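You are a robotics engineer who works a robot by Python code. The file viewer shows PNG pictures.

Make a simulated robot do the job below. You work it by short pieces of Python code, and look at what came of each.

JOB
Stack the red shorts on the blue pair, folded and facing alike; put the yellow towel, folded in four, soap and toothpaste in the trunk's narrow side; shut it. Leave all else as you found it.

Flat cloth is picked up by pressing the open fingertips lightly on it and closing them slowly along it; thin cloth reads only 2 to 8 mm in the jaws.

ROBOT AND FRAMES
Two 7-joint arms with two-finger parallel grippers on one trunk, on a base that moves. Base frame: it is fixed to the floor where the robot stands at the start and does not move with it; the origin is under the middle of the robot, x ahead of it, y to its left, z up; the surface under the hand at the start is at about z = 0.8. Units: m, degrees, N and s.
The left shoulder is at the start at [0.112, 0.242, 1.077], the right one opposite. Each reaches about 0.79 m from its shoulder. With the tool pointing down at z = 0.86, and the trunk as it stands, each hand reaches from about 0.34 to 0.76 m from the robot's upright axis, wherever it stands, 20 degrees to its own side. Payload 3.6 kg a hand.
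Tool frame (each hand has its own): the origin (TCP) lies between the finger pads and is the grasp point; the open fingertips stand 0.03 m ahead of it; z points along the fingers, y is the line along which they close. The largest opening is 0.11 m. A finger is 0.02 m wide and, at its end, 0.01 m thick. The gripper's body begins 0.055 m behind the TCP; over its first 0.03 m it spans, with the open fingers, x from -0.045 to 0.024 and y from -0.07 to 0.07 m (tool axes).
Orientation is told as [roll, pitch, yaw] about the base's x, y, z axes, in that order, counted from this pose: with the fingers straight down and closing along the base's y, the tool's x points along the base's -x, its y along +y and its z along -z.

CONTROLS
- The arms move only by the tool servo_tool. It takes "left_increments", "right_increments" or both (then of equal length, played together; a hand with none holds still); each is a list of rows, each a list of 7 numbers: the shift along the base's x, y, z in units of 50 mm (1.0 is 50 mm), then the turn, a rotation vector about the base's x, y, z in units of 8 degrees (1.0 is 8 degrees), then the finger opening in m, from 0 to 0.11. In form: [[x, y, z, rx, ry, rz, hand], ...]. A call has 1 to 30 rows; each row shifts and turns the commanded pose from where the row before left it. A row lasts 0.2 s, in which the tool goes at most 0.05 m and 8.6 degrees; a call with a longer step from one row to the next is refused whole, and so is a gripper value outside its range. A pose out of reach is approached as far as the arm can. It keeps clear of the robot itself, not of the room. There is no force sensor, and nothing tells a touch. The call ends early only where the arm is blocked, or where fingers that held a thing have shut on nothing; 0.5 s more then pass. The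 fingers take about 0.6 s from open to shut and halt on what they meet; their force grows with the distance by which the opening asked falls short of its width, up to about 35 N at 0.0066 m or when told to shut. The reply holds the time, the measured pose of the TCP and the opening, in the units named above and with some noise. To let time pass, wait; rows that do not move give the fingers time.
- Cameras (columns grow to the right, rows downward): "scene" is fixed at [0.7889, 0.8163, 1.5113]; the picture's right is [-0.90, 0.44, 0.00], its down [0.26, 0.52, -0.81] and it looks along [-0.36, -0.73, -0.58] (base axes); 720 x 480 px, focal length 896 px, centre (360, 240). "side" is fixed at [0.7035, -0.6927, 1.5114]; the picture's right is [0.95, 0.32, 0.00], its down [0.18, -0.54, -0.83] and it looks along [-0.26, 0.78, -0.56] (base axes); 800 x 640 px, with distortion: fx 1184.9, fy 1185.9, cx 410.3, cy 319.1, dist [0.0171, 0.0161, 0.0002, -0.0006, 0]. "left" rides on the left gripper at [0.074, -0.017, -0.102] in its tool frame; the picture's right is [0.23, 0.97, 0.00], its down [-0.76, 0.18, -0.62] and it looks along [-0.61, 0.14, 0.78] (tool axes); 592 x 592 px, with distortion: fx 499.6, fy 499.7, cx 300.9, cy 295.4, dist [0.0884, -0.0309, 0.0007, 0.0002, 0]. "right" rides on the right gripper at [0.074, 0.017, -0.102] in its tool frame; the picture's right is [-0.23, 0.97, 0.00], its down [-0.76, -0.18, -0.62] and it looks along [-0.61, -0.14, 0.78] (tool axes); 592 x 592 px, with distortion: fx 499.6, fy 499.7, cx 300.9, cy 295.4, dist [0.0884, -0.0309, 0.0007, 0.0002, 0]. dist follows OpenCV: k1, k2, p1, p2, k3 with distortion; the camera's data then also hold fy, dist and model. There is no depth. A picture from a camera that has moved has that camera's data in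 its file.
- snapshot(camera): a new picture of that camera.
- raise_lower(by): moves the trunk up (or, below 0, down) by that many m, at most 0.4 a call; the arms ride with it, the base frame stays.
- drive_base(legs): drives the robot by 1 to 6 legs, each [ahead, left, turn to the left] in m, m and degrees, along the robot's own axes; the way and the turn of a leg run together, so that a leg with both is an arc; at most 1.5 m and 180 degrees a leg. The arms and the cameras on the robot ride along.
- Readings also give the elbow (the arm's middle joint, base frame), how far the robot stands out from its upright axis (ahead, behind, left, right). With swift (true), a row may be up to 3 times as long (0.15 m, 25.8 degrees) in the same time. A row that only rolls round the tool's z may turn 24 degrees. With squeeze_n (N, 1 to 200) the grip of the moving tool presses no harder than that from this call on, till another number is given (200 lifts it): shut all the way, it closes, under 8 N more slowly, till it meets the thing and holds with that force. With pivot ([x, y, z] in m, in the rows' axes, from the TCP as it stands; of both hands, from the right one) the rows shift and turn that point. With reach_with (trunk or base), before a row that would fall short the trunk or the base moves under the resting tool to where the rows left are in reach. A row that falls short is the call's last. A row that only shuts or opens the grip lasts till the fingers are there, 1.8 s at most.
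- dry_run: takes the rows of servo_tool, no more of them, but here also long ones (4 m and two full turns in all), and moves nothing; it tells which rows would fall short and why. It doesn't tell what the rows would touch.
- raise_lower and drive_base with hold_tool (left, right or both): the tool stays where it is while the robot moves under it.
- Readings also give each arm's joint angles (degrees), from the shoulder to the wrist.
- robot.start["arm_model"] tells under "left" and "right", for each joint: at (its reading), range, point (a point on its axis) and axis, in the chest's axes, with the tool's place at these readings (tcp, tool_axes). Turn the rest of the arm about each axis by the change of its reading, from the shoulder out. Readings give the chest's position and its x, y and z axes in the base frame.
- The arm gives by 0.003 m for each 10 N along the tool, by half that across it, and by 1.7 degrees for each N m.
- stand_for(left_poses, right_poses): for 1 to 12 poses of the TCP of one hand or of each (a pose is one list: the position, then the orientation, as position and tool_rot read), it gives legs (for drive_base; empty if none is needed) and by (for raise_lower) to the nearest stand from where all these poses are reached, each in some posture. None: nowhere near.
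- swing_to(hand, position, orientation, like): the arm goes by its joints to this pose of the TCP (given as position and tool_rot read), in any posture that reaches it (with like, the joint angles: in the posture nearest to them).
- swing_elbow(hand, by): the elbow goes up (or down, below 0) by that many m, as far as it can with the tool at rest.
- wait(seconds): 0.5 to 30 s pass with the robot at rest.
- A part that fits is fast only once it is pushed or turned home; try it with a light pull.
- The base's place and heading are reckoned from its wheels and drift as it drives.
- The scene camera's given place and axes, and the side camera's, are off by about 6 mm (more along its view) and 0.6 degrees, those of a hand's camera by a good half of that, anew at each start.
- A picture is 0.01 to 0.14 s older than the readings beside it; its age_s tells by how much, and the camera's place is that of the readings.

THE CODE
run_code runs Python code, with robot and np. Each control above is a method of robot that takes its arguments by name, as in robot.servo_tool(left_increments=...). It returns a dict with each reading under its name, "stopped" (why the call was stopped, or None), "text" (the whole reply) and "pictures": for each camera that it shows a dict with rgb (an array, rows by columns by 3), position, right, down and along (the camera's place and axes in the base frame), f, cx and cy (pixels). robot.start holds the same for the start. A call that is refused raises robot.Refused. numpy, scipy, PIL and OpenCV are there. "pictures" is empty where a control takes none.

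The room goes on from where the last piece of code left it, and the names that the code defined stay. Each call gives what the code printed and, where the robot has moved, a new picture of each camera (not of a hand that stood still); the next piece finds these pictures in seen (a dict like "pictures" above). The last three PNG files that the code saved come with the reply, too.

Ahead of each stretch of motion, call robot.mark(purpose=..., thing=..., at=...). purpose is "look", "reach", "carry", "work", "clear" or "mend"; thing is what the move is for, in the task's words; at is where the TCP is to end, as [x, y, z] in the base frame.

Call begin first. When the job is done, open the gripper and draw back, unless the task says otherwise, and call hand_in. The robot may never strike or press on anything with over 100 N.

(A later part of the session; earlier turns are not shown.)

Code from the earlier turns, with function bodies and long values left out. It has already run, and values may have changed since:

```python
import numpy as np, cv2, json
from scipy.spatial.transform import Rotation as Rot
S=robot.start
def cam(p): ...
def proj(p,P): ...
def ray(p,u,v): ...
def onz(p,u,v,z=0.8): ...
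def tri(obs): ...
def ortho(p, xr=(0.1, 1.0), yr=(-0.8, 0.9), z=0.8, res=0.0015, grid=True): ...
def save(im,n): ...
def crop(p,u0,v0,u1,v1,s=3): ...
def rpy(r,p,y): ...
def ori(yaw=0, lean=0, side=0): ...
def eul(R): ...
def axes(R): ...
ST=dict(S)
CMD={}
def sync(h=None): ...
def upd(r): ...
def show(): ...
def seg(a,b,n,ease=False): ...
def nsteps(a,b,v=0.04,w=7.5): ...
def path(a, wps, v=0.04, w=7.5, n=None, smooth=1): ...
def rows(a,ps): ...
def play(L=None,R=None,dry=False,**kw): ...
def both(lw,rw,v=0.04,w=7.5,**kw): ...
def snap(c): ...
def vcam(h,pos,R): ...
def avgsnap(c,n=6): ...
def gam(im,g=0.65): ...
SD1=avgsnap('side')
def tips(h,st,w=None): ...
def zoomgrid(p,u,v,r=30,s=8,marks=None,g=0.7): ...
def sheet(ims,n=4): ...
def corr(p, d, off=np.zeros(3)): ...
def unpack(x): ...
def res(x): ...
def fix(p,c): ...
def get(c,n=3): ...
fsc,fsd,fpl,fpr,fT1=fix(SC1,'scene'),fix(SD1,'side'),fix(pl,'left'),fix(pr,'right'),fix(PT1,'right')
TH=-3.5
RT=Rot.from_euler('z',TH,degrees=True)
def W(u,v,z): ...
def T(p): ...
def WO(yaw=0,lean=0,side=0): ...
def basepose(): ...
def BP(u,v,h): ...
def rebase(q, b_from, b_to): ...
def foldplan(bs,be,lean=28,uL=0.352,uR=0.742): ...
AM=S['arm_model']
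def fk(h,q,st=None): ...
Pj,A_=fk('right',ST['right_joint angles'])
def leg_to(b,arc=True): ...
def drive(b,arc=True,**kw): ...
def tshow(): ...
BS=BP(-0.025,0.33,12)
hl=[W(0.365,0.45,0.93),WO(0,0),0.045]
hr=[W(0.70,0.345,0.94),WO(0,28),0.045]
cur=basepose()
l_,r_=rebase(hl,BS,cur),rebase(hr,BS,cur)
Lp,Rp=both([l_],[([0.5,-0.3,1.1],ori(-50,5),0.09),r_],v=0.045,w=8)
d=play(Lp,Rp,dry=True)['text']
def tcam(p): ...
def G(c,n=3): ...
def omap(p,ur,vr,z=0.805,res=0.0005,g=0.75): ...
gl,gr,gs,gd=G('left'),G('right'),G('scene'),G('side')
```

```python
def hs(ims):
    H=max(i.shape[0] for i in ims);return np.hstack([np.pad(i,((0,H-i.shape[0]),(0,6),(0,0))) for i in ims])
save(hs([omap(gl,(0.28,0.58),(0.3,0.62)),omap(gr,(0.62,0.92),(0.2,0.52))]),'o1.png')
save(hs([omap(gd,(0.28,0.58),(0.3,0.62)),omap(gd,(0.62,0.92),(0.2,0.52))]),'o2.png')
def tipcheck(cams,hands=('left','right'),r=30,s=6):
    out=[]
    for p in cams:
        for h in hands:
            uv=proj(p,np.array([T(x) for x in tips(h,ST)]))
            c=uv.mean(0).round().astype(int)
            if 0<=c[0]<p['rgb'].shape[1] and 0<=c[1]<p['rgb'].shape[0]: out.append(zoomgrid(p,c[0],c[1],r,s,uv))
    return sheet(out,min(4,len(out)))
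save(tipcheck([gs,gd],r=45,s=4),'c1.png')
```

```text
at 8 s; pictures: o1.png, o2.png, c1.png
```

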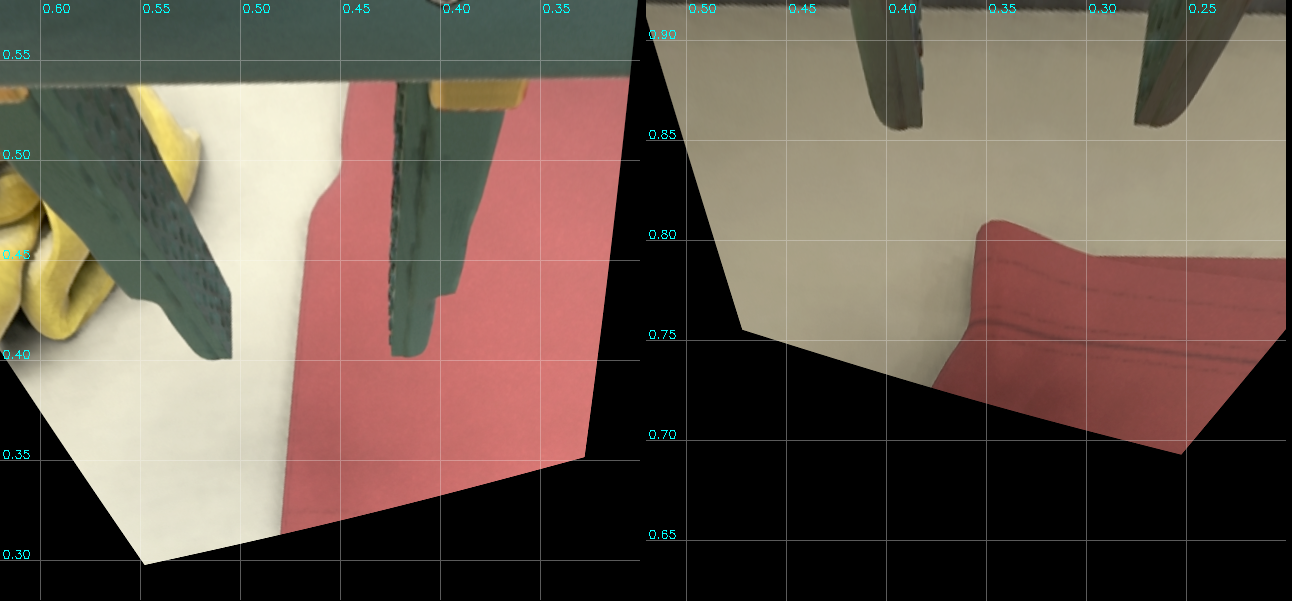

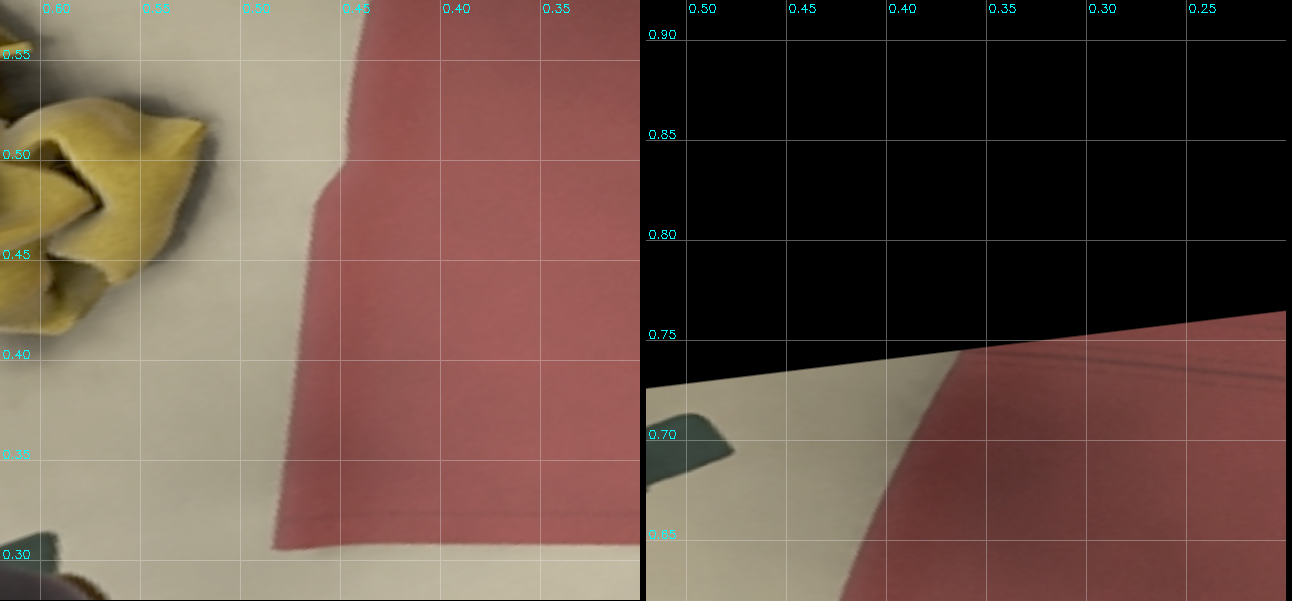

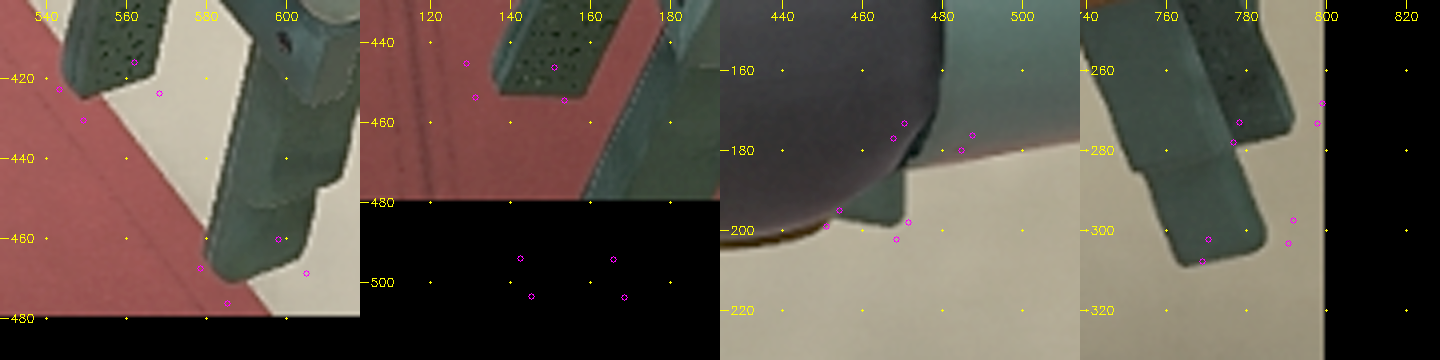

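```python
def Q(u,v,z,o=None,g=None): return (W(u,v,z),o,g)
def mark(p,t,at): robot.mark(purpose=p,thing=t,at=[round(float(x),4) for x in at])
def go(lw=None,rw=None,v=0.04,w=7.5,check=True,smooth=1,**kw):
    if lw and rw: Lp,Rp=both(lw,rw,v,w,smooth=smooth)
    else: Lp,Rp=(path(CMD['left'],lw,v,w,smooth=smooth) if lw else None),(path(CMD['right'],rw,v,w,smooth=smooth) if rw else None)
    return run(Lp,Rp,check,**kw)
def thin(P,n=30):
    if not P or len(P)<=n: return P
    return [P[i] for i in np.linspace(0,len(P)-1,n).round().astype(int)]
def run(Lp,Rp,check=True,**kw):
    if check:
        n=max(len(Lp or []),len(Rp or []))
        a=Lp+[Lp[-1]]*(n-len(Lp)) if Lp else None;b=Rp+[Rp[-1]]*(n-len(Rp)) if Rp else None
        d=play(thin(a),thin(b),dry=True)['text']
        if not d.startswith('every'): raise RuntimeError(d)
    return play(Lp,Rp,**kw)
oL,oR=WO(0,0),WO(0,28)
Lp,Rp=both([Q(0.352,0.453,0.85,oL,0.055)],[Q(0.750,0.339,0.85,oR,0.055)],v=0.035)
Lp+=seg(Lp[-1],[W(0.352,0.453,0.828),oL,0.055],3);Rp+=seg(Rp[-1],[W(0.750,0.339,0.829),oR,0.055],3)
mark('reach','red shorts, left edge',Lp[-1][0])
run(Lp,Rp);tshow()
```

```text
left T [0.3515 0.4526 0.8304] [-0.2 -0.2  0.1] grip 0.0548 err [-0.5 -0.4  2.4] q [117.2, 17.4, -113.5, 120.2, 112.9, -79.1, 110.4] elbow [0.31 0.72 1.13]
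right T [0.7499 0.3382 0.8369] [ -0.7 -28.6   0.5] grip 0.0551 err [-0.1 -0.8  7.9] q [101.7, 11.2, -101.5, 46.7, -128.2, 72.4, -144.3] elbow [0.45 0.15 1.06]
base [-0.023  0.324  0.   ] 12.2 chest [0.065 0.346 1.083] travel [-0.195, 0.568] t 9.8 stopped None
at 10 s; pictures: scene, right, left, side
```

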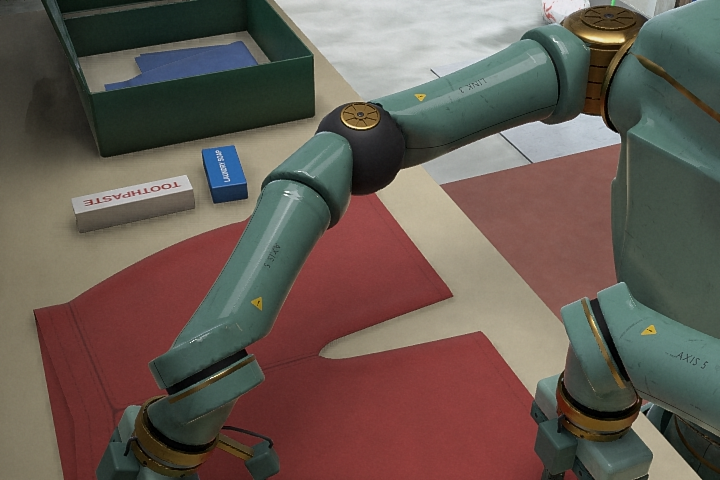

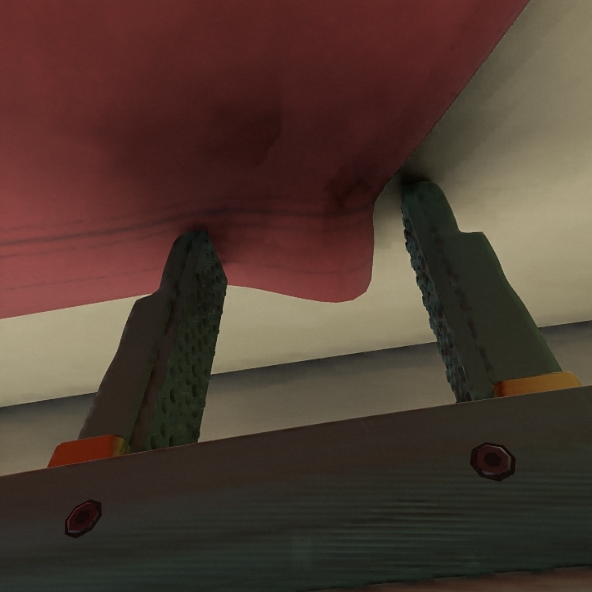

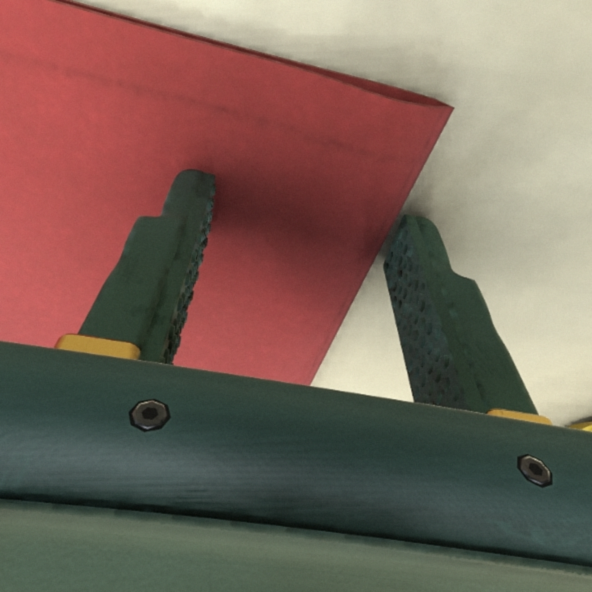

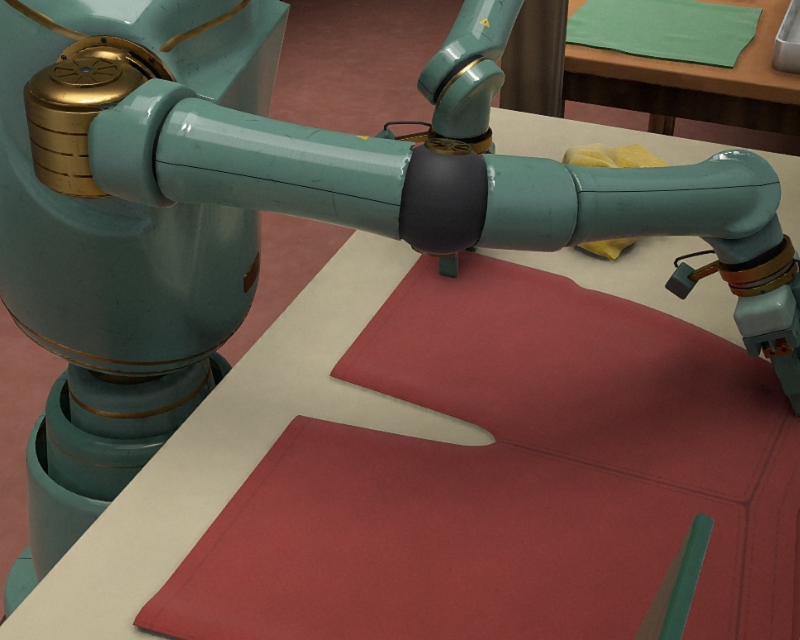

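```python
mark('reach','red shorts, left edge',W(0.352,0.43,0.829))
Lp=seg(CMD['left'],[W(0.352,0.440,0.828),oL,0.025],5)
r1=[W(0.750,0.3365,0.833),oR,0.049]
Rp=[r1]+seg(r1,[W(0.750,0.326,0.833),oR,0.025],4)
run(Lp,Rp,False);tshow()
```

```text
left T [0.3517 0.4391 0.8308] [-0.1 -0.2  0.2] grip 0.0225 err [-0.3 -0.9  2.8] q [117.4, 14.8, -113.1, 119.0, 113.6, -79.0, 111.6] elbow [0.32 0.7  1.13]
right T [0.7495 0.3277 0.8376] [  0.1 -28.2   0.1] grip 0.0249 err [-0.5  1.7  4.6] q [102.1, 13.8, -101.3, 49.7, -127.8, 72.3, -144.0] elbow [0.45 0.14 1.06]
base [-0.023  0.324  0.   ] 12.2 chest [0.066 0.346 1.082] travel [-0.195, 0.568] t 11.7 stopped None
at 12 s; pictures: scene, right, left, side
```

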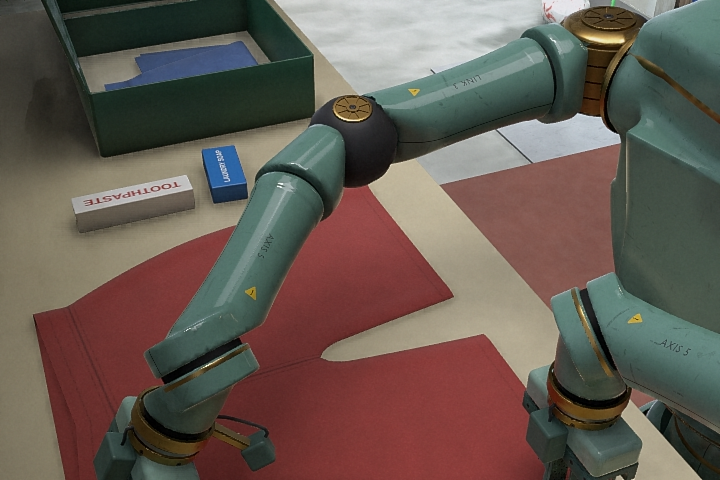

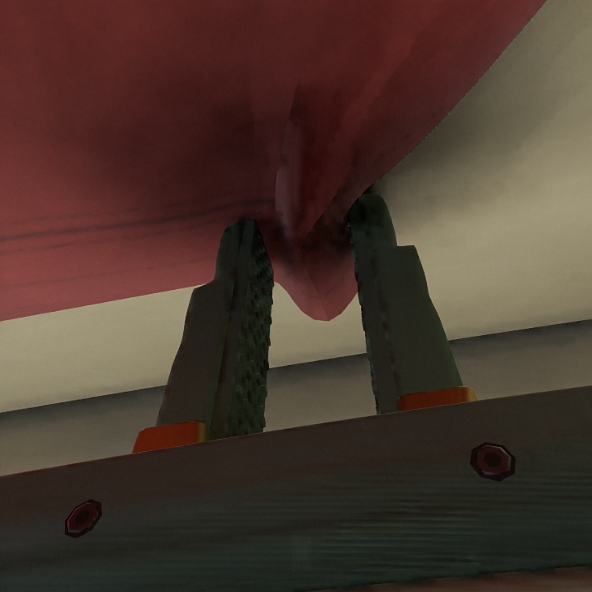

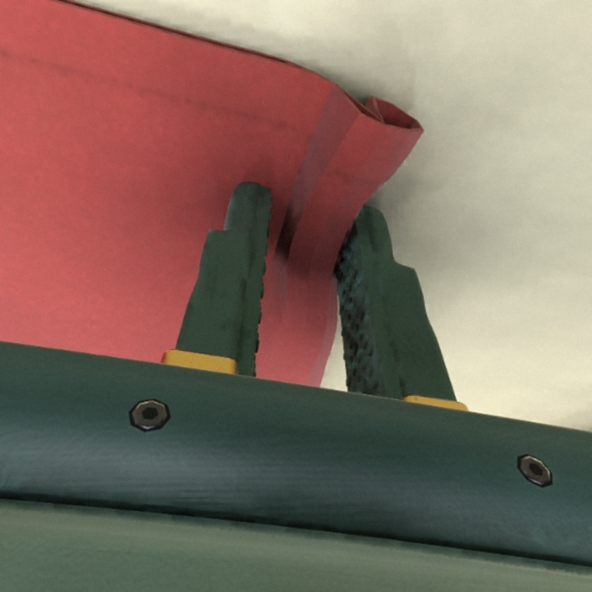

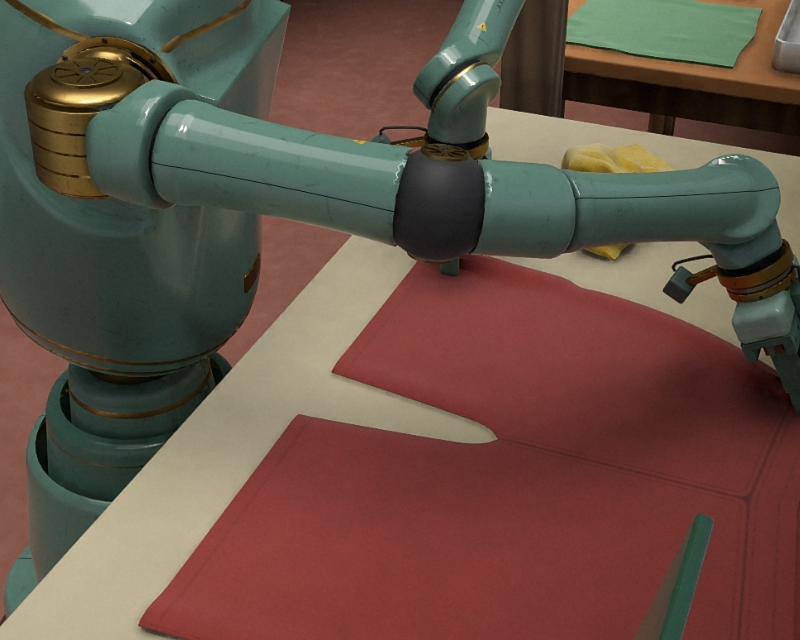

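```python
Lp=seg(CMD['left'],[W(0.352,0.432,0.829),oL,0.0],4);Lp+=[Lp[-1]]
Rp=seg(CMD['right'],[W(0.750,0.318,0.834),oR,0.0],4);Rp+=[Rp[-1]]
run(Lp,Rp,False);tshow()
gs,gd=G('scene'),G('side')
def fused(gs,gd,ur=(0.2,0.9),vr=(-0.3,0.6),z=0.806,res=0.001):
    return hs([omap(gs,ur,vr,z,res),omap(gd,ur,vr,z,res)])
save(fused(gs,gd,vr=(-0.25,0.5)),'o1.png')
```

```text
left T [0.3521 0.4323 0.8314] [ 0.  -0.2 -0.2] grip 0.0044 err [0.1 0.3 2.4] q [117.4, 13.4, -112.8, 118.2, 114.1, -79.1, 111.9] elbow [0.32 0.7  1.13]
right T [0.7487 0.3195 0.8383] [  0.1 -28.4   0.1] grip 0.0068 err [-1.3  1.5  4.3] q [102.4, 15.7, -101.6, 52.3, -128.3, 72.2, -143.1] elbow [0.45 0.12 1.06]
base [-0.023  0.324  0.   ] 12.2 chest [0.066 0.346 1.082] travel [-0.195, 0.568] t 12.8 stopped None
at 13 s; pictures: scene, right, left, side, o1.png
```

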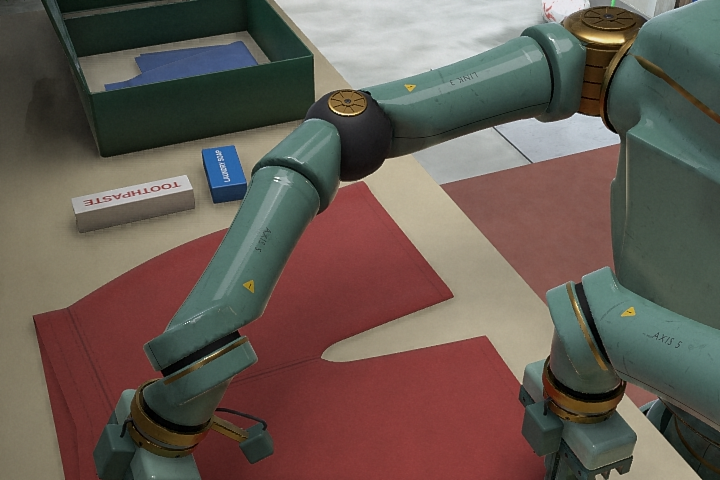

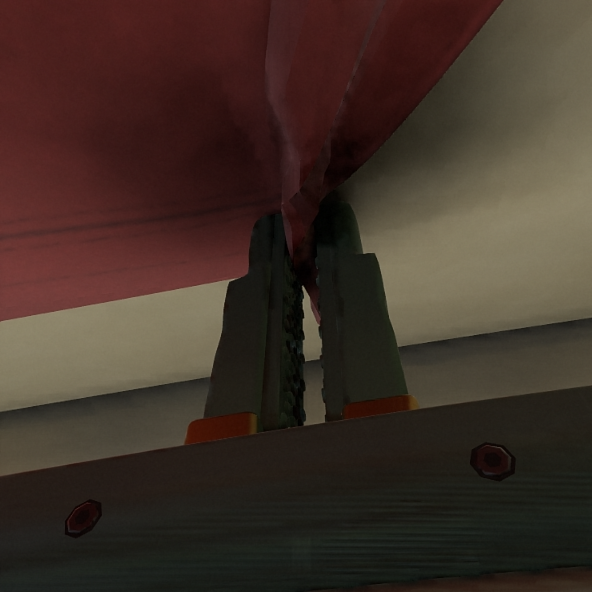

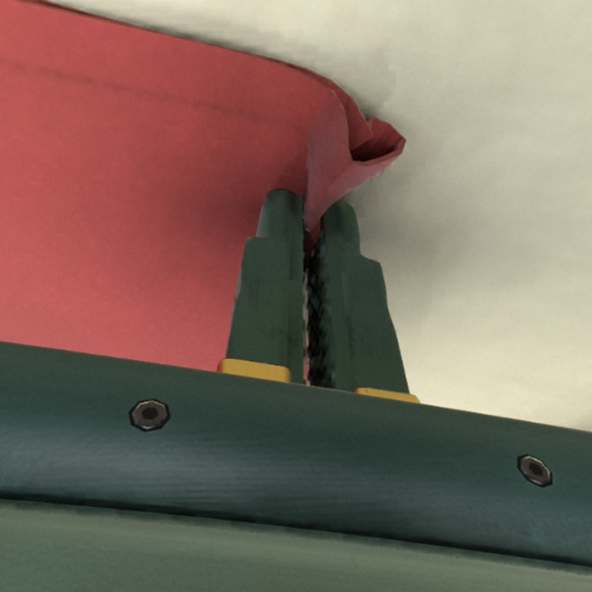

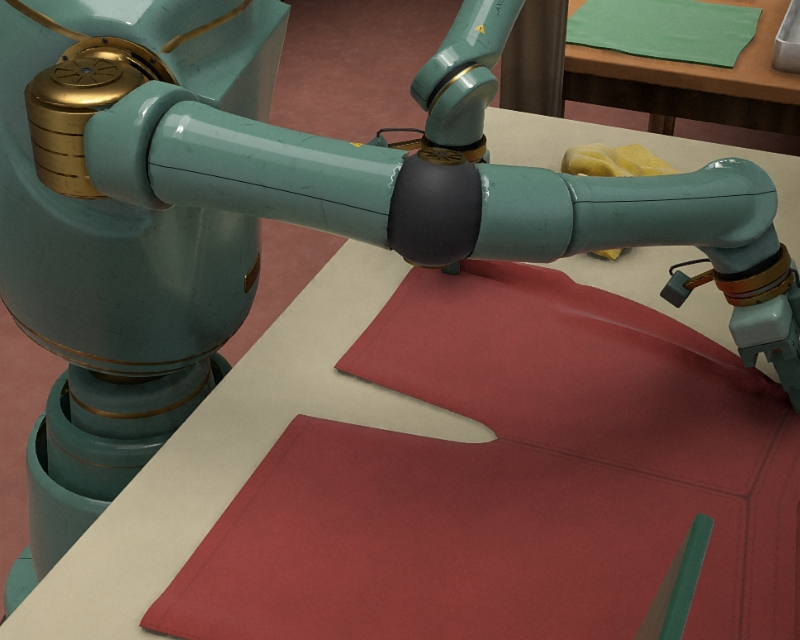

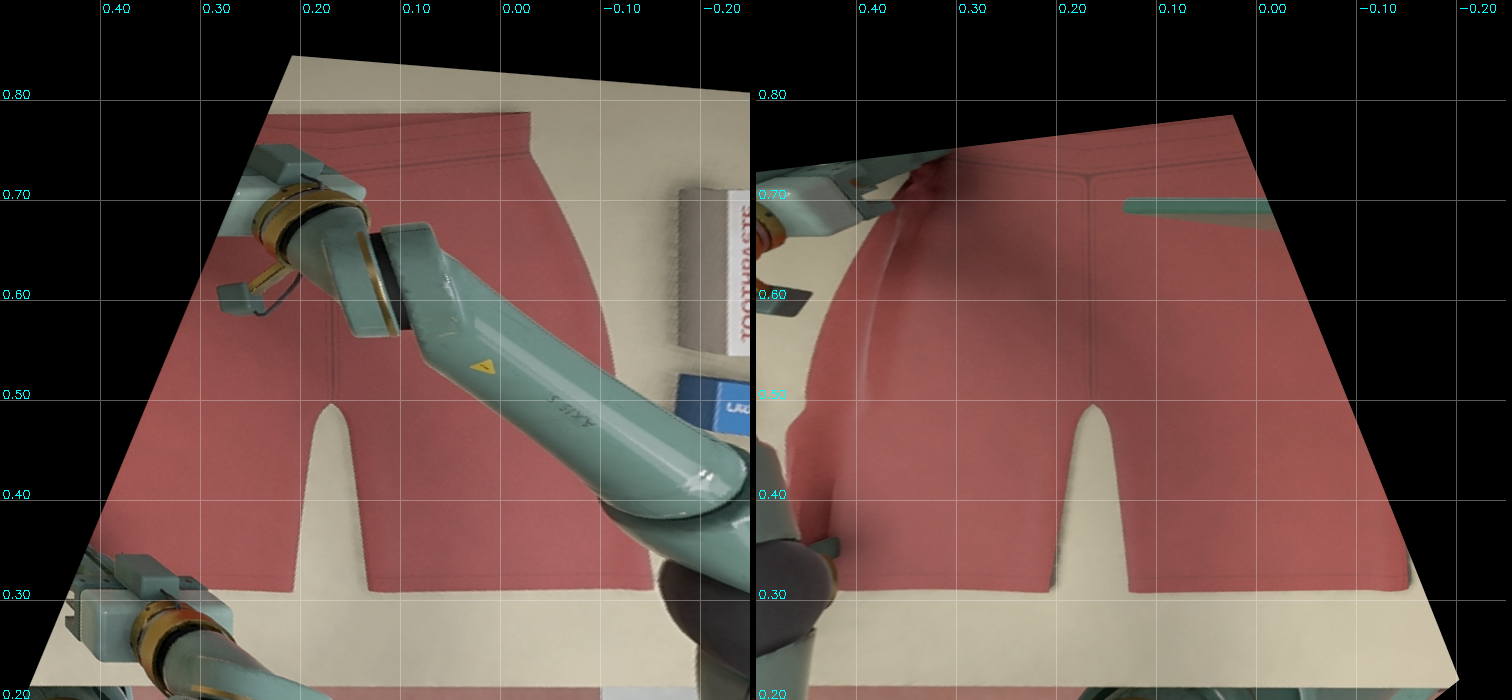

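```python
VC=0.167;wL,wR=0.263,0.150;zL,zR=0.831,0.838
def arcpts(u,w,z0,a0,a1,o,n,k=0.985):
    return [[W(u,VC+k*w*np.cos(a),z0+k*w*np.sin(a)),o,0.0] for a in np.radians(np.linspace(a0,a1,n+1)[1:])]
def ride_target(pl,pr_,ql,qr):
    # base pose that takes the hands from pl,pr to (about) ql,qr
    a=np.arctan2(*(qr-ql)[1::-1])-np.arctan2(*(pr_-pl)[1::-1]);Rz=Rot.from_euler('z',a)
    c=basepose();m0=(pl+pr_)/2;m1=(ql+qr)/2
    b=m1+Rz.apply(c[0]-m0);b[2]=0;return b,Rz*c[1]
for ang in(42,48,54):
    Lp=arcpts(0.352,wL,zL,0,ang,oL,7);Rp=arcpts(0.75,wR,zR,0,ang,oR,7)
    L2=arcpts(0.352,wL,zL,ang,180-ang,oL,1)[0];R2=arcpts(0.75,wR,zR,ang,180-ang,oR,1)[0]
    be=ride_target(Lp[-1][0],Rp[-1][0],L2[0],R2[0]);cur=basepose()
    L3=[rebase(q,be,cur) for q in arcpts(0.352,wL,zL,180-ang,178,oL,5)];R3=[rebase(q,be,cur) for q in arcpts(0.75,wR,zR,180-ang,177,oR,5)]
    print(ang,T(be[0]).round(3),round(eul(be[1])[2]-TH,1),cur[1].inv().apply(L3[-1][0]-cur[0]).round(3),cur[1].inv().apply(R3[-1][0]-cur[0]).round(3),play(Lp+L3,Rp+R3,dry=True)['text'])
```

```text
42 [ 0.023 -0.208  0.   ] 35.7 [ 0.335 -0.098  0.84 ] [ 0.723 -0.24   0.846] every row is in reach
48 [ 0.009 -0.158  0.   ] 33.4 [ 0.323 -0.134  0.84 ] [ 0.716 -0.26   0.846] every row is in reach
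54 [-0.004 -0.101  0.   ] 30.9 [ 0.311 -0.175  0.84 ] [ 0.709 -0.283  0.846] every row is in reach
at 13 s; pictures: scene, side
```

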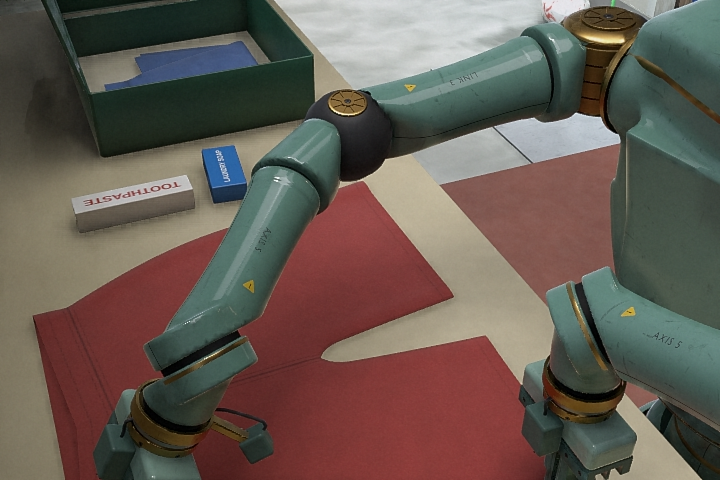

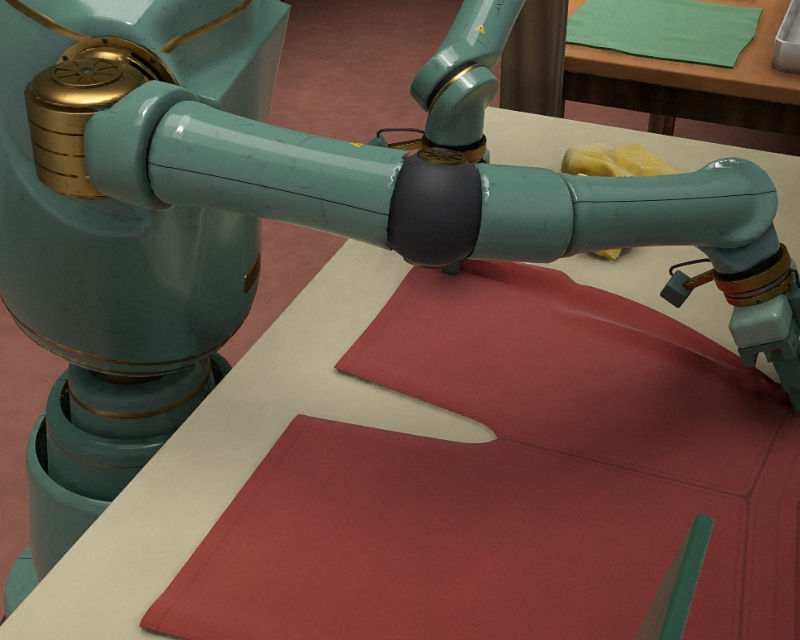

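```python
def arcp(u,w,z0,a0,a1,k0,k1,y0,y1,lean,n):
    out=[]
    for t in np.linspace(0,1,n+1)[1:]:
        a=np.radians(a0+(a1-a0)*t);k=k0+(k1-k0)*t
        out.append([W(u,VC+k*w*np.cos(a),z0+k*w*np.sin(a)),WO(y0+(y1-y0)*t,lean),0.0])
    return out
Lp=arcp(0.352,wL,zL,0,47,1.0,0.925,0,-9,0,8);Rp=arcp(0.75,wR,zR,0,47,1.0,0.925,0,-9,28,8)
mark('work','red shorts, fold left half onto right',W(0.352,VC-wL,zL))
run(Lp,Rp);tshow()
```

```text
left T [0.3513 0.3325 1.009 ] [ 0.1 -0.3 -8.9] grip 0.0041 err [-0.7 -0.4  0.1] q [136.8, -0.1, -95.9, 102.0, 148.6, -94.2, 104.3] elbow [0.3  0.61 1.24]
right T [0.7499 0.261  0.9398] [  0.1 -27.8  -8.9] grip 0.0061 err [-0.1 -0.7  0.3] q [114.4, 23.4, -103.6, 59.8, -126.2, 84.7, -143.4] elbow [0.45 0.08 1.12]
base [-0.023  0.324  0.   ] 12.2 chest [0.067 0.346 1.083] travel [-0.195, 0.568] t 15.4 stopped None
at 15 s; pictures: scene, right, left, side
```

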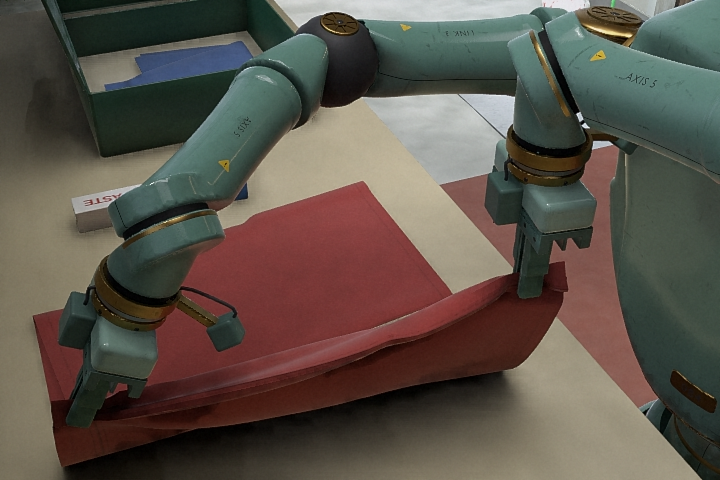

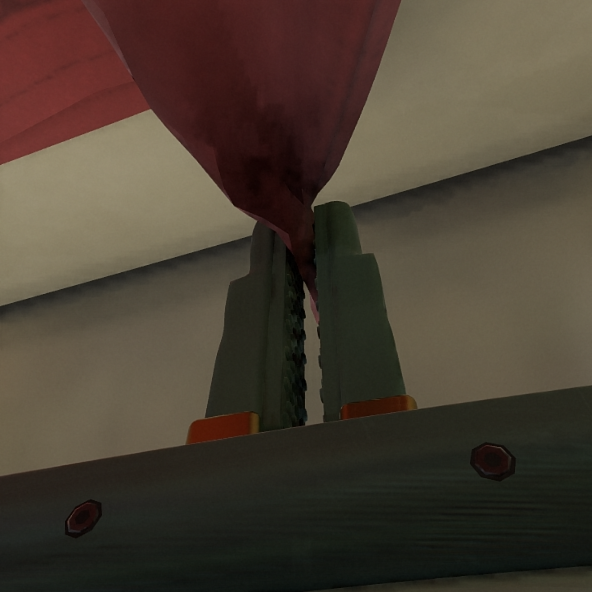

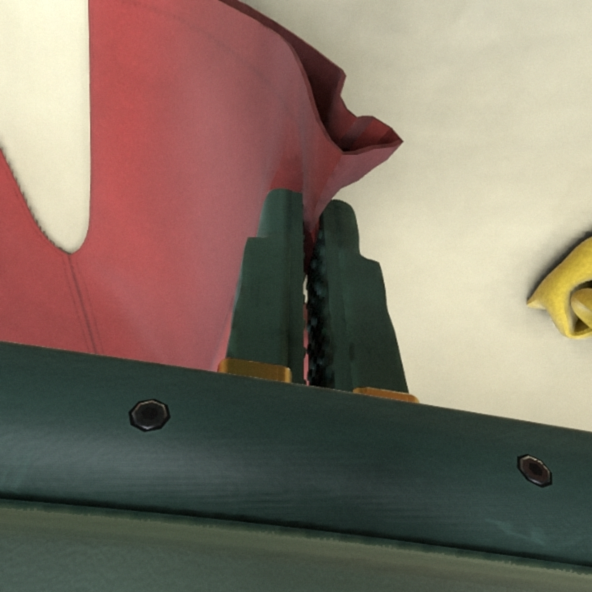

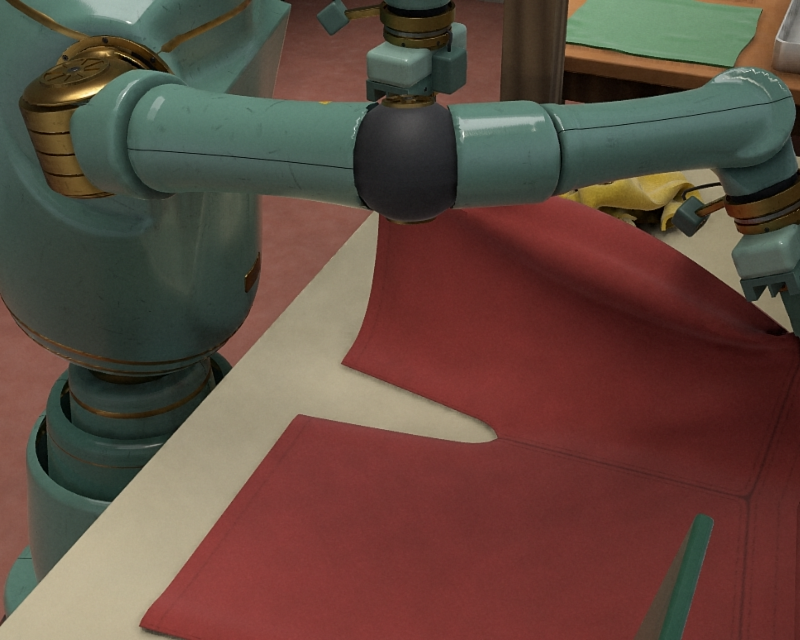

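```python
L2=arcp(0.352,wL,zL,47,133,.925,.925,0,0,0,1)[0];R2=arcp(0.75,wR,zR,47,133,.925,.925,0,0,28,1)[0]
be=ride_target(CMD['left'][0],CMD['right'][0],L2[0],R2[0]);print(T(be[0]),eul(be[1])[2]-TH)
drive(be);tshow()
gs,gd=G('scene'),G('side');save(fused(gs,gd,vr=(-0.25,0.5)),'o1.png')
```

```text
[ 0.00386164 -0.13777467  0.        ] 32.50917381229677
leg [-0.152 -0.439 20.309] now [ 0.0077 -0.1304  0.    ] 32.7 wanted [ 0.0039 -0.1378  0.    ] 32.51 None
left T [0.3545 0.0061 1.009 ] [ 0.2 -0.3 11.3] grip 0.0041 err [0. 0. 0.] q [136.8, -0.2, -95.9, 101.9, 148.6, -94.2, 104.2] elbow [0.21 0.25 1.24]
right T [0.753  0.0772 0.9401] [  0.2 -27.9  11.3] grip 0.006 err [0. 0. 0.] q [114.4, 23.4, -103.6, 59.8, -126.2, 84.7, -143.3] elbow [ 0.53 -0.2   1.12]
base [ 0.008 -0.13   0.   ] 32.7 chest [ 0.083 -0.08   1.083] travel [-0.197, 0.566] t 19.0 stopped None
at 19 s; pictures: scene, right, left, side, o1.png
```

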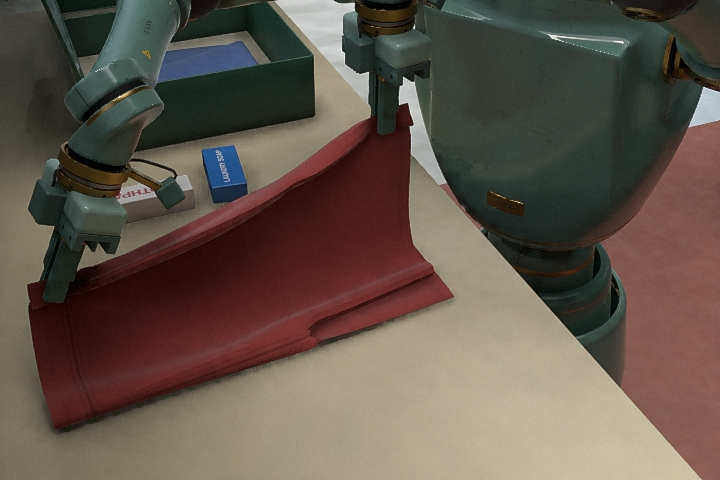

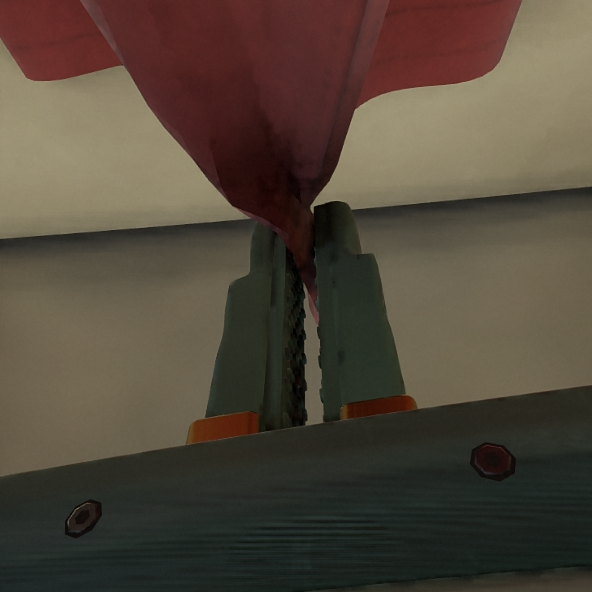

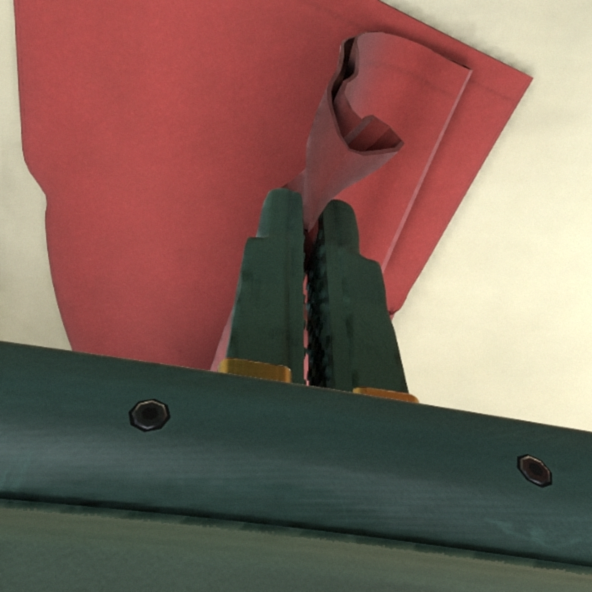

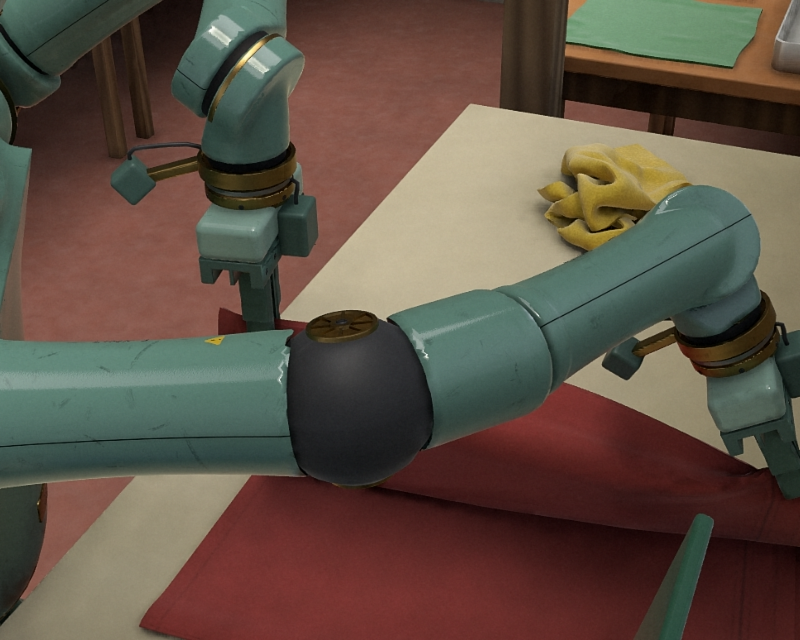

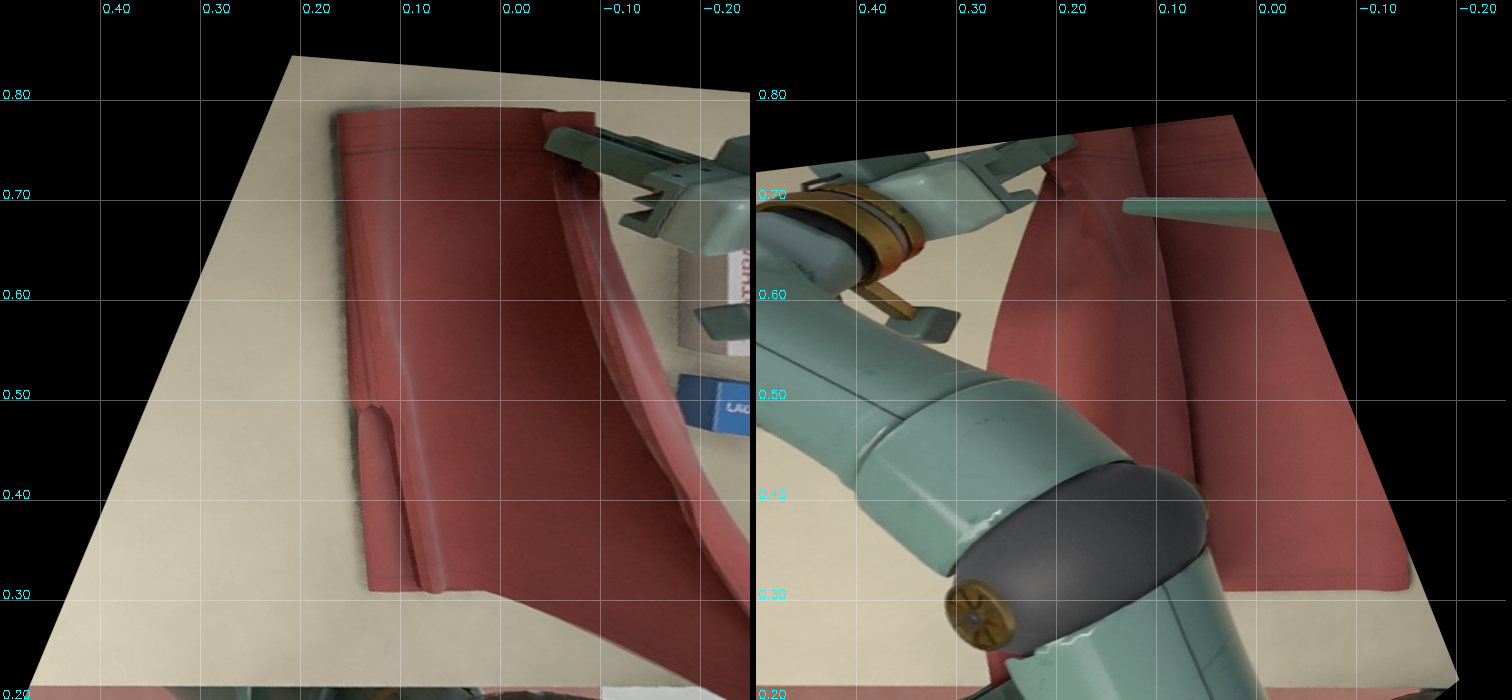

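```python
mark('mend','red shorts, line up the legs',W(0.352,0.12,zL+0.22))
go([Q(0.352,0.04,zL+0.215,WO(5,0)),Q(0.352,0.122,zL+0.22,WO(0,0))],[Q(0.75,0.10,zR+0.125,WO(5,28)),Q(0.75,0.15,zR+0.132,WO(0,28))],v=0.03)
tshow()
gs,gd,gl=G('scene'),G('side'),G('left');save(hs([omap(gs,(0.2,0.9),(-0.25,0.35),0.806,0.001),omap(gl,(0.2,0.9),(-0.25,0.35),0.806,0.001)]),'o1.png')
```

```text
Traceback (most recent call last):
  File "code22", line 3, in <module>
    go([Q(0.352,0.04,zL+0.215,WO(5,0)),Q(0.352,0.122,zL+0.22,WO(0,0))],[Q(0.75,0.10,zR+0.125,WO(5,28)),Q(0.75,0.15,zR+0.132,WO(0,28))],v=0.03)
    ~~^^^^^^^^^^^^^^^^^^^^^^^^^^^^^^^^^^^^^^^^^^^^^^^^^^^^^^^^^^^^^^^^^^^^^^^^^^^^^^^^^^^^^^^^^^^^^^^^^^^^^^^^^^^^^^^^^^^^^^^^^^^^^^^^^^^^^^^^
  File "code16", line 7, in go
    return run(Lp,Rp,check,**kw)
  File "code16", line 16, in run
    if not d.startswith('every'): raise RuntimeError(d)
                                  ^^^^^^^^^^^^^^^^^^^^^
RuntimeError: right hand would fall short: row 5 (row 5: the arm is stretched; short by 0.005 m and 0.0 degrees; the last pose is in reach with the trunk moved by -0.05 m; with reach_with the robot looks for a place from which the rows are in reach)
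at 19 s; pictures: scene, side
```

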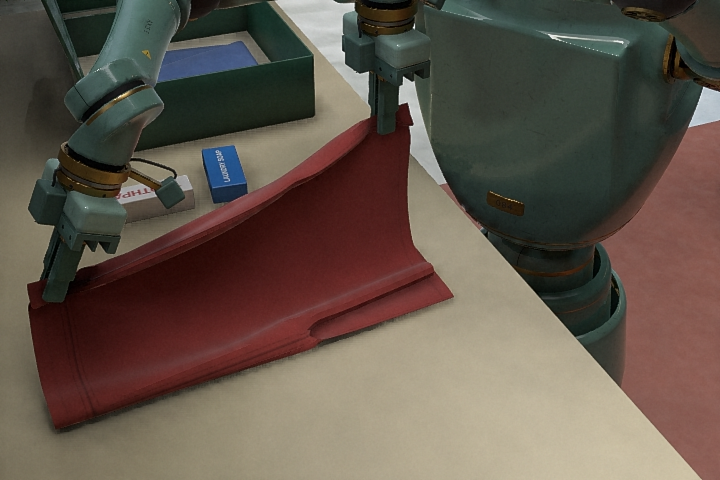

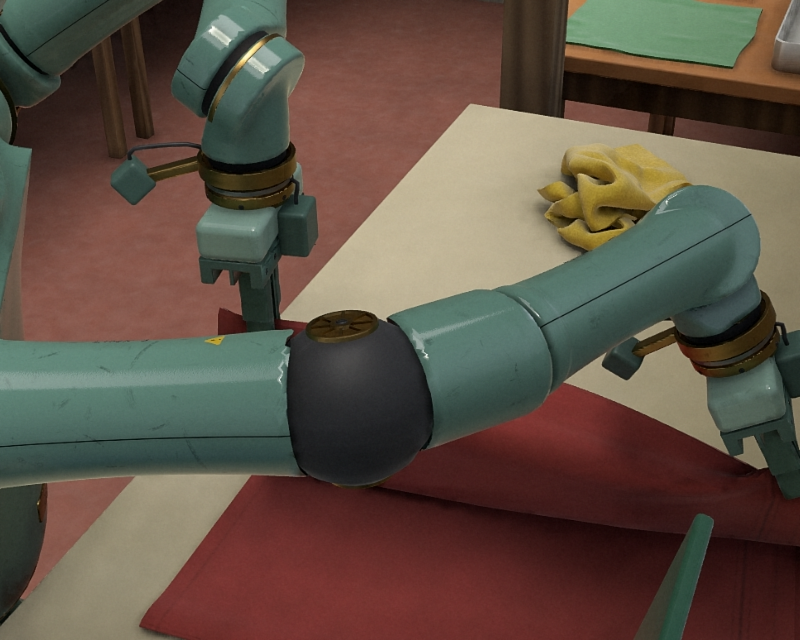

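```python
go([Q(0.352,0.04,zL+0.215,WO(5,0)),Q(0.352,0.122,zL+0.22,WO(0,0))],[Q(0.75,0.10,zR+0.125,WO(11,30)),Q(0.749,0.14,zR+0.13,WO(10,32))],v=0.03)
tshow()
gs,gd,gl=G('scene'),G('side'),G('left');save(hs([omap(gs,(0.2,0.9),(-0.25,0.35),0.806,0.001),omap(gl,(0.2,0.9),(-0.25,0.35),0.806,0.001)]),'o1.png')
```

```text
left T [0.352  0.1224 1.0508] [-0.1 -0.1  0.1] grip 0.0041 err [-0.   0.4 -0.2] q [135.7, 17.6, -94.1, 103.8, 154.1, -107.3, 86.2] elbow [0.15 0.33 1.23]
right T [0.7484 0.141  0.9685] [ -0.2 -31.8  10.1] grip 0.006 err [-0.6  1.   0.5] q [114.9, 9.6, -103.7, 43.1, -126.3, 85.3, -145.2] elbow [ 0.5  -0.12  1.13]
base [ 0.008 -0.13   0.   ] 32.6 chest [ 0.083 -0.079  1.083] travel [-0.197, 0.566] t 22.3 stopped None
at 23 s; pictures: scene, right, left, side, o1.png
```

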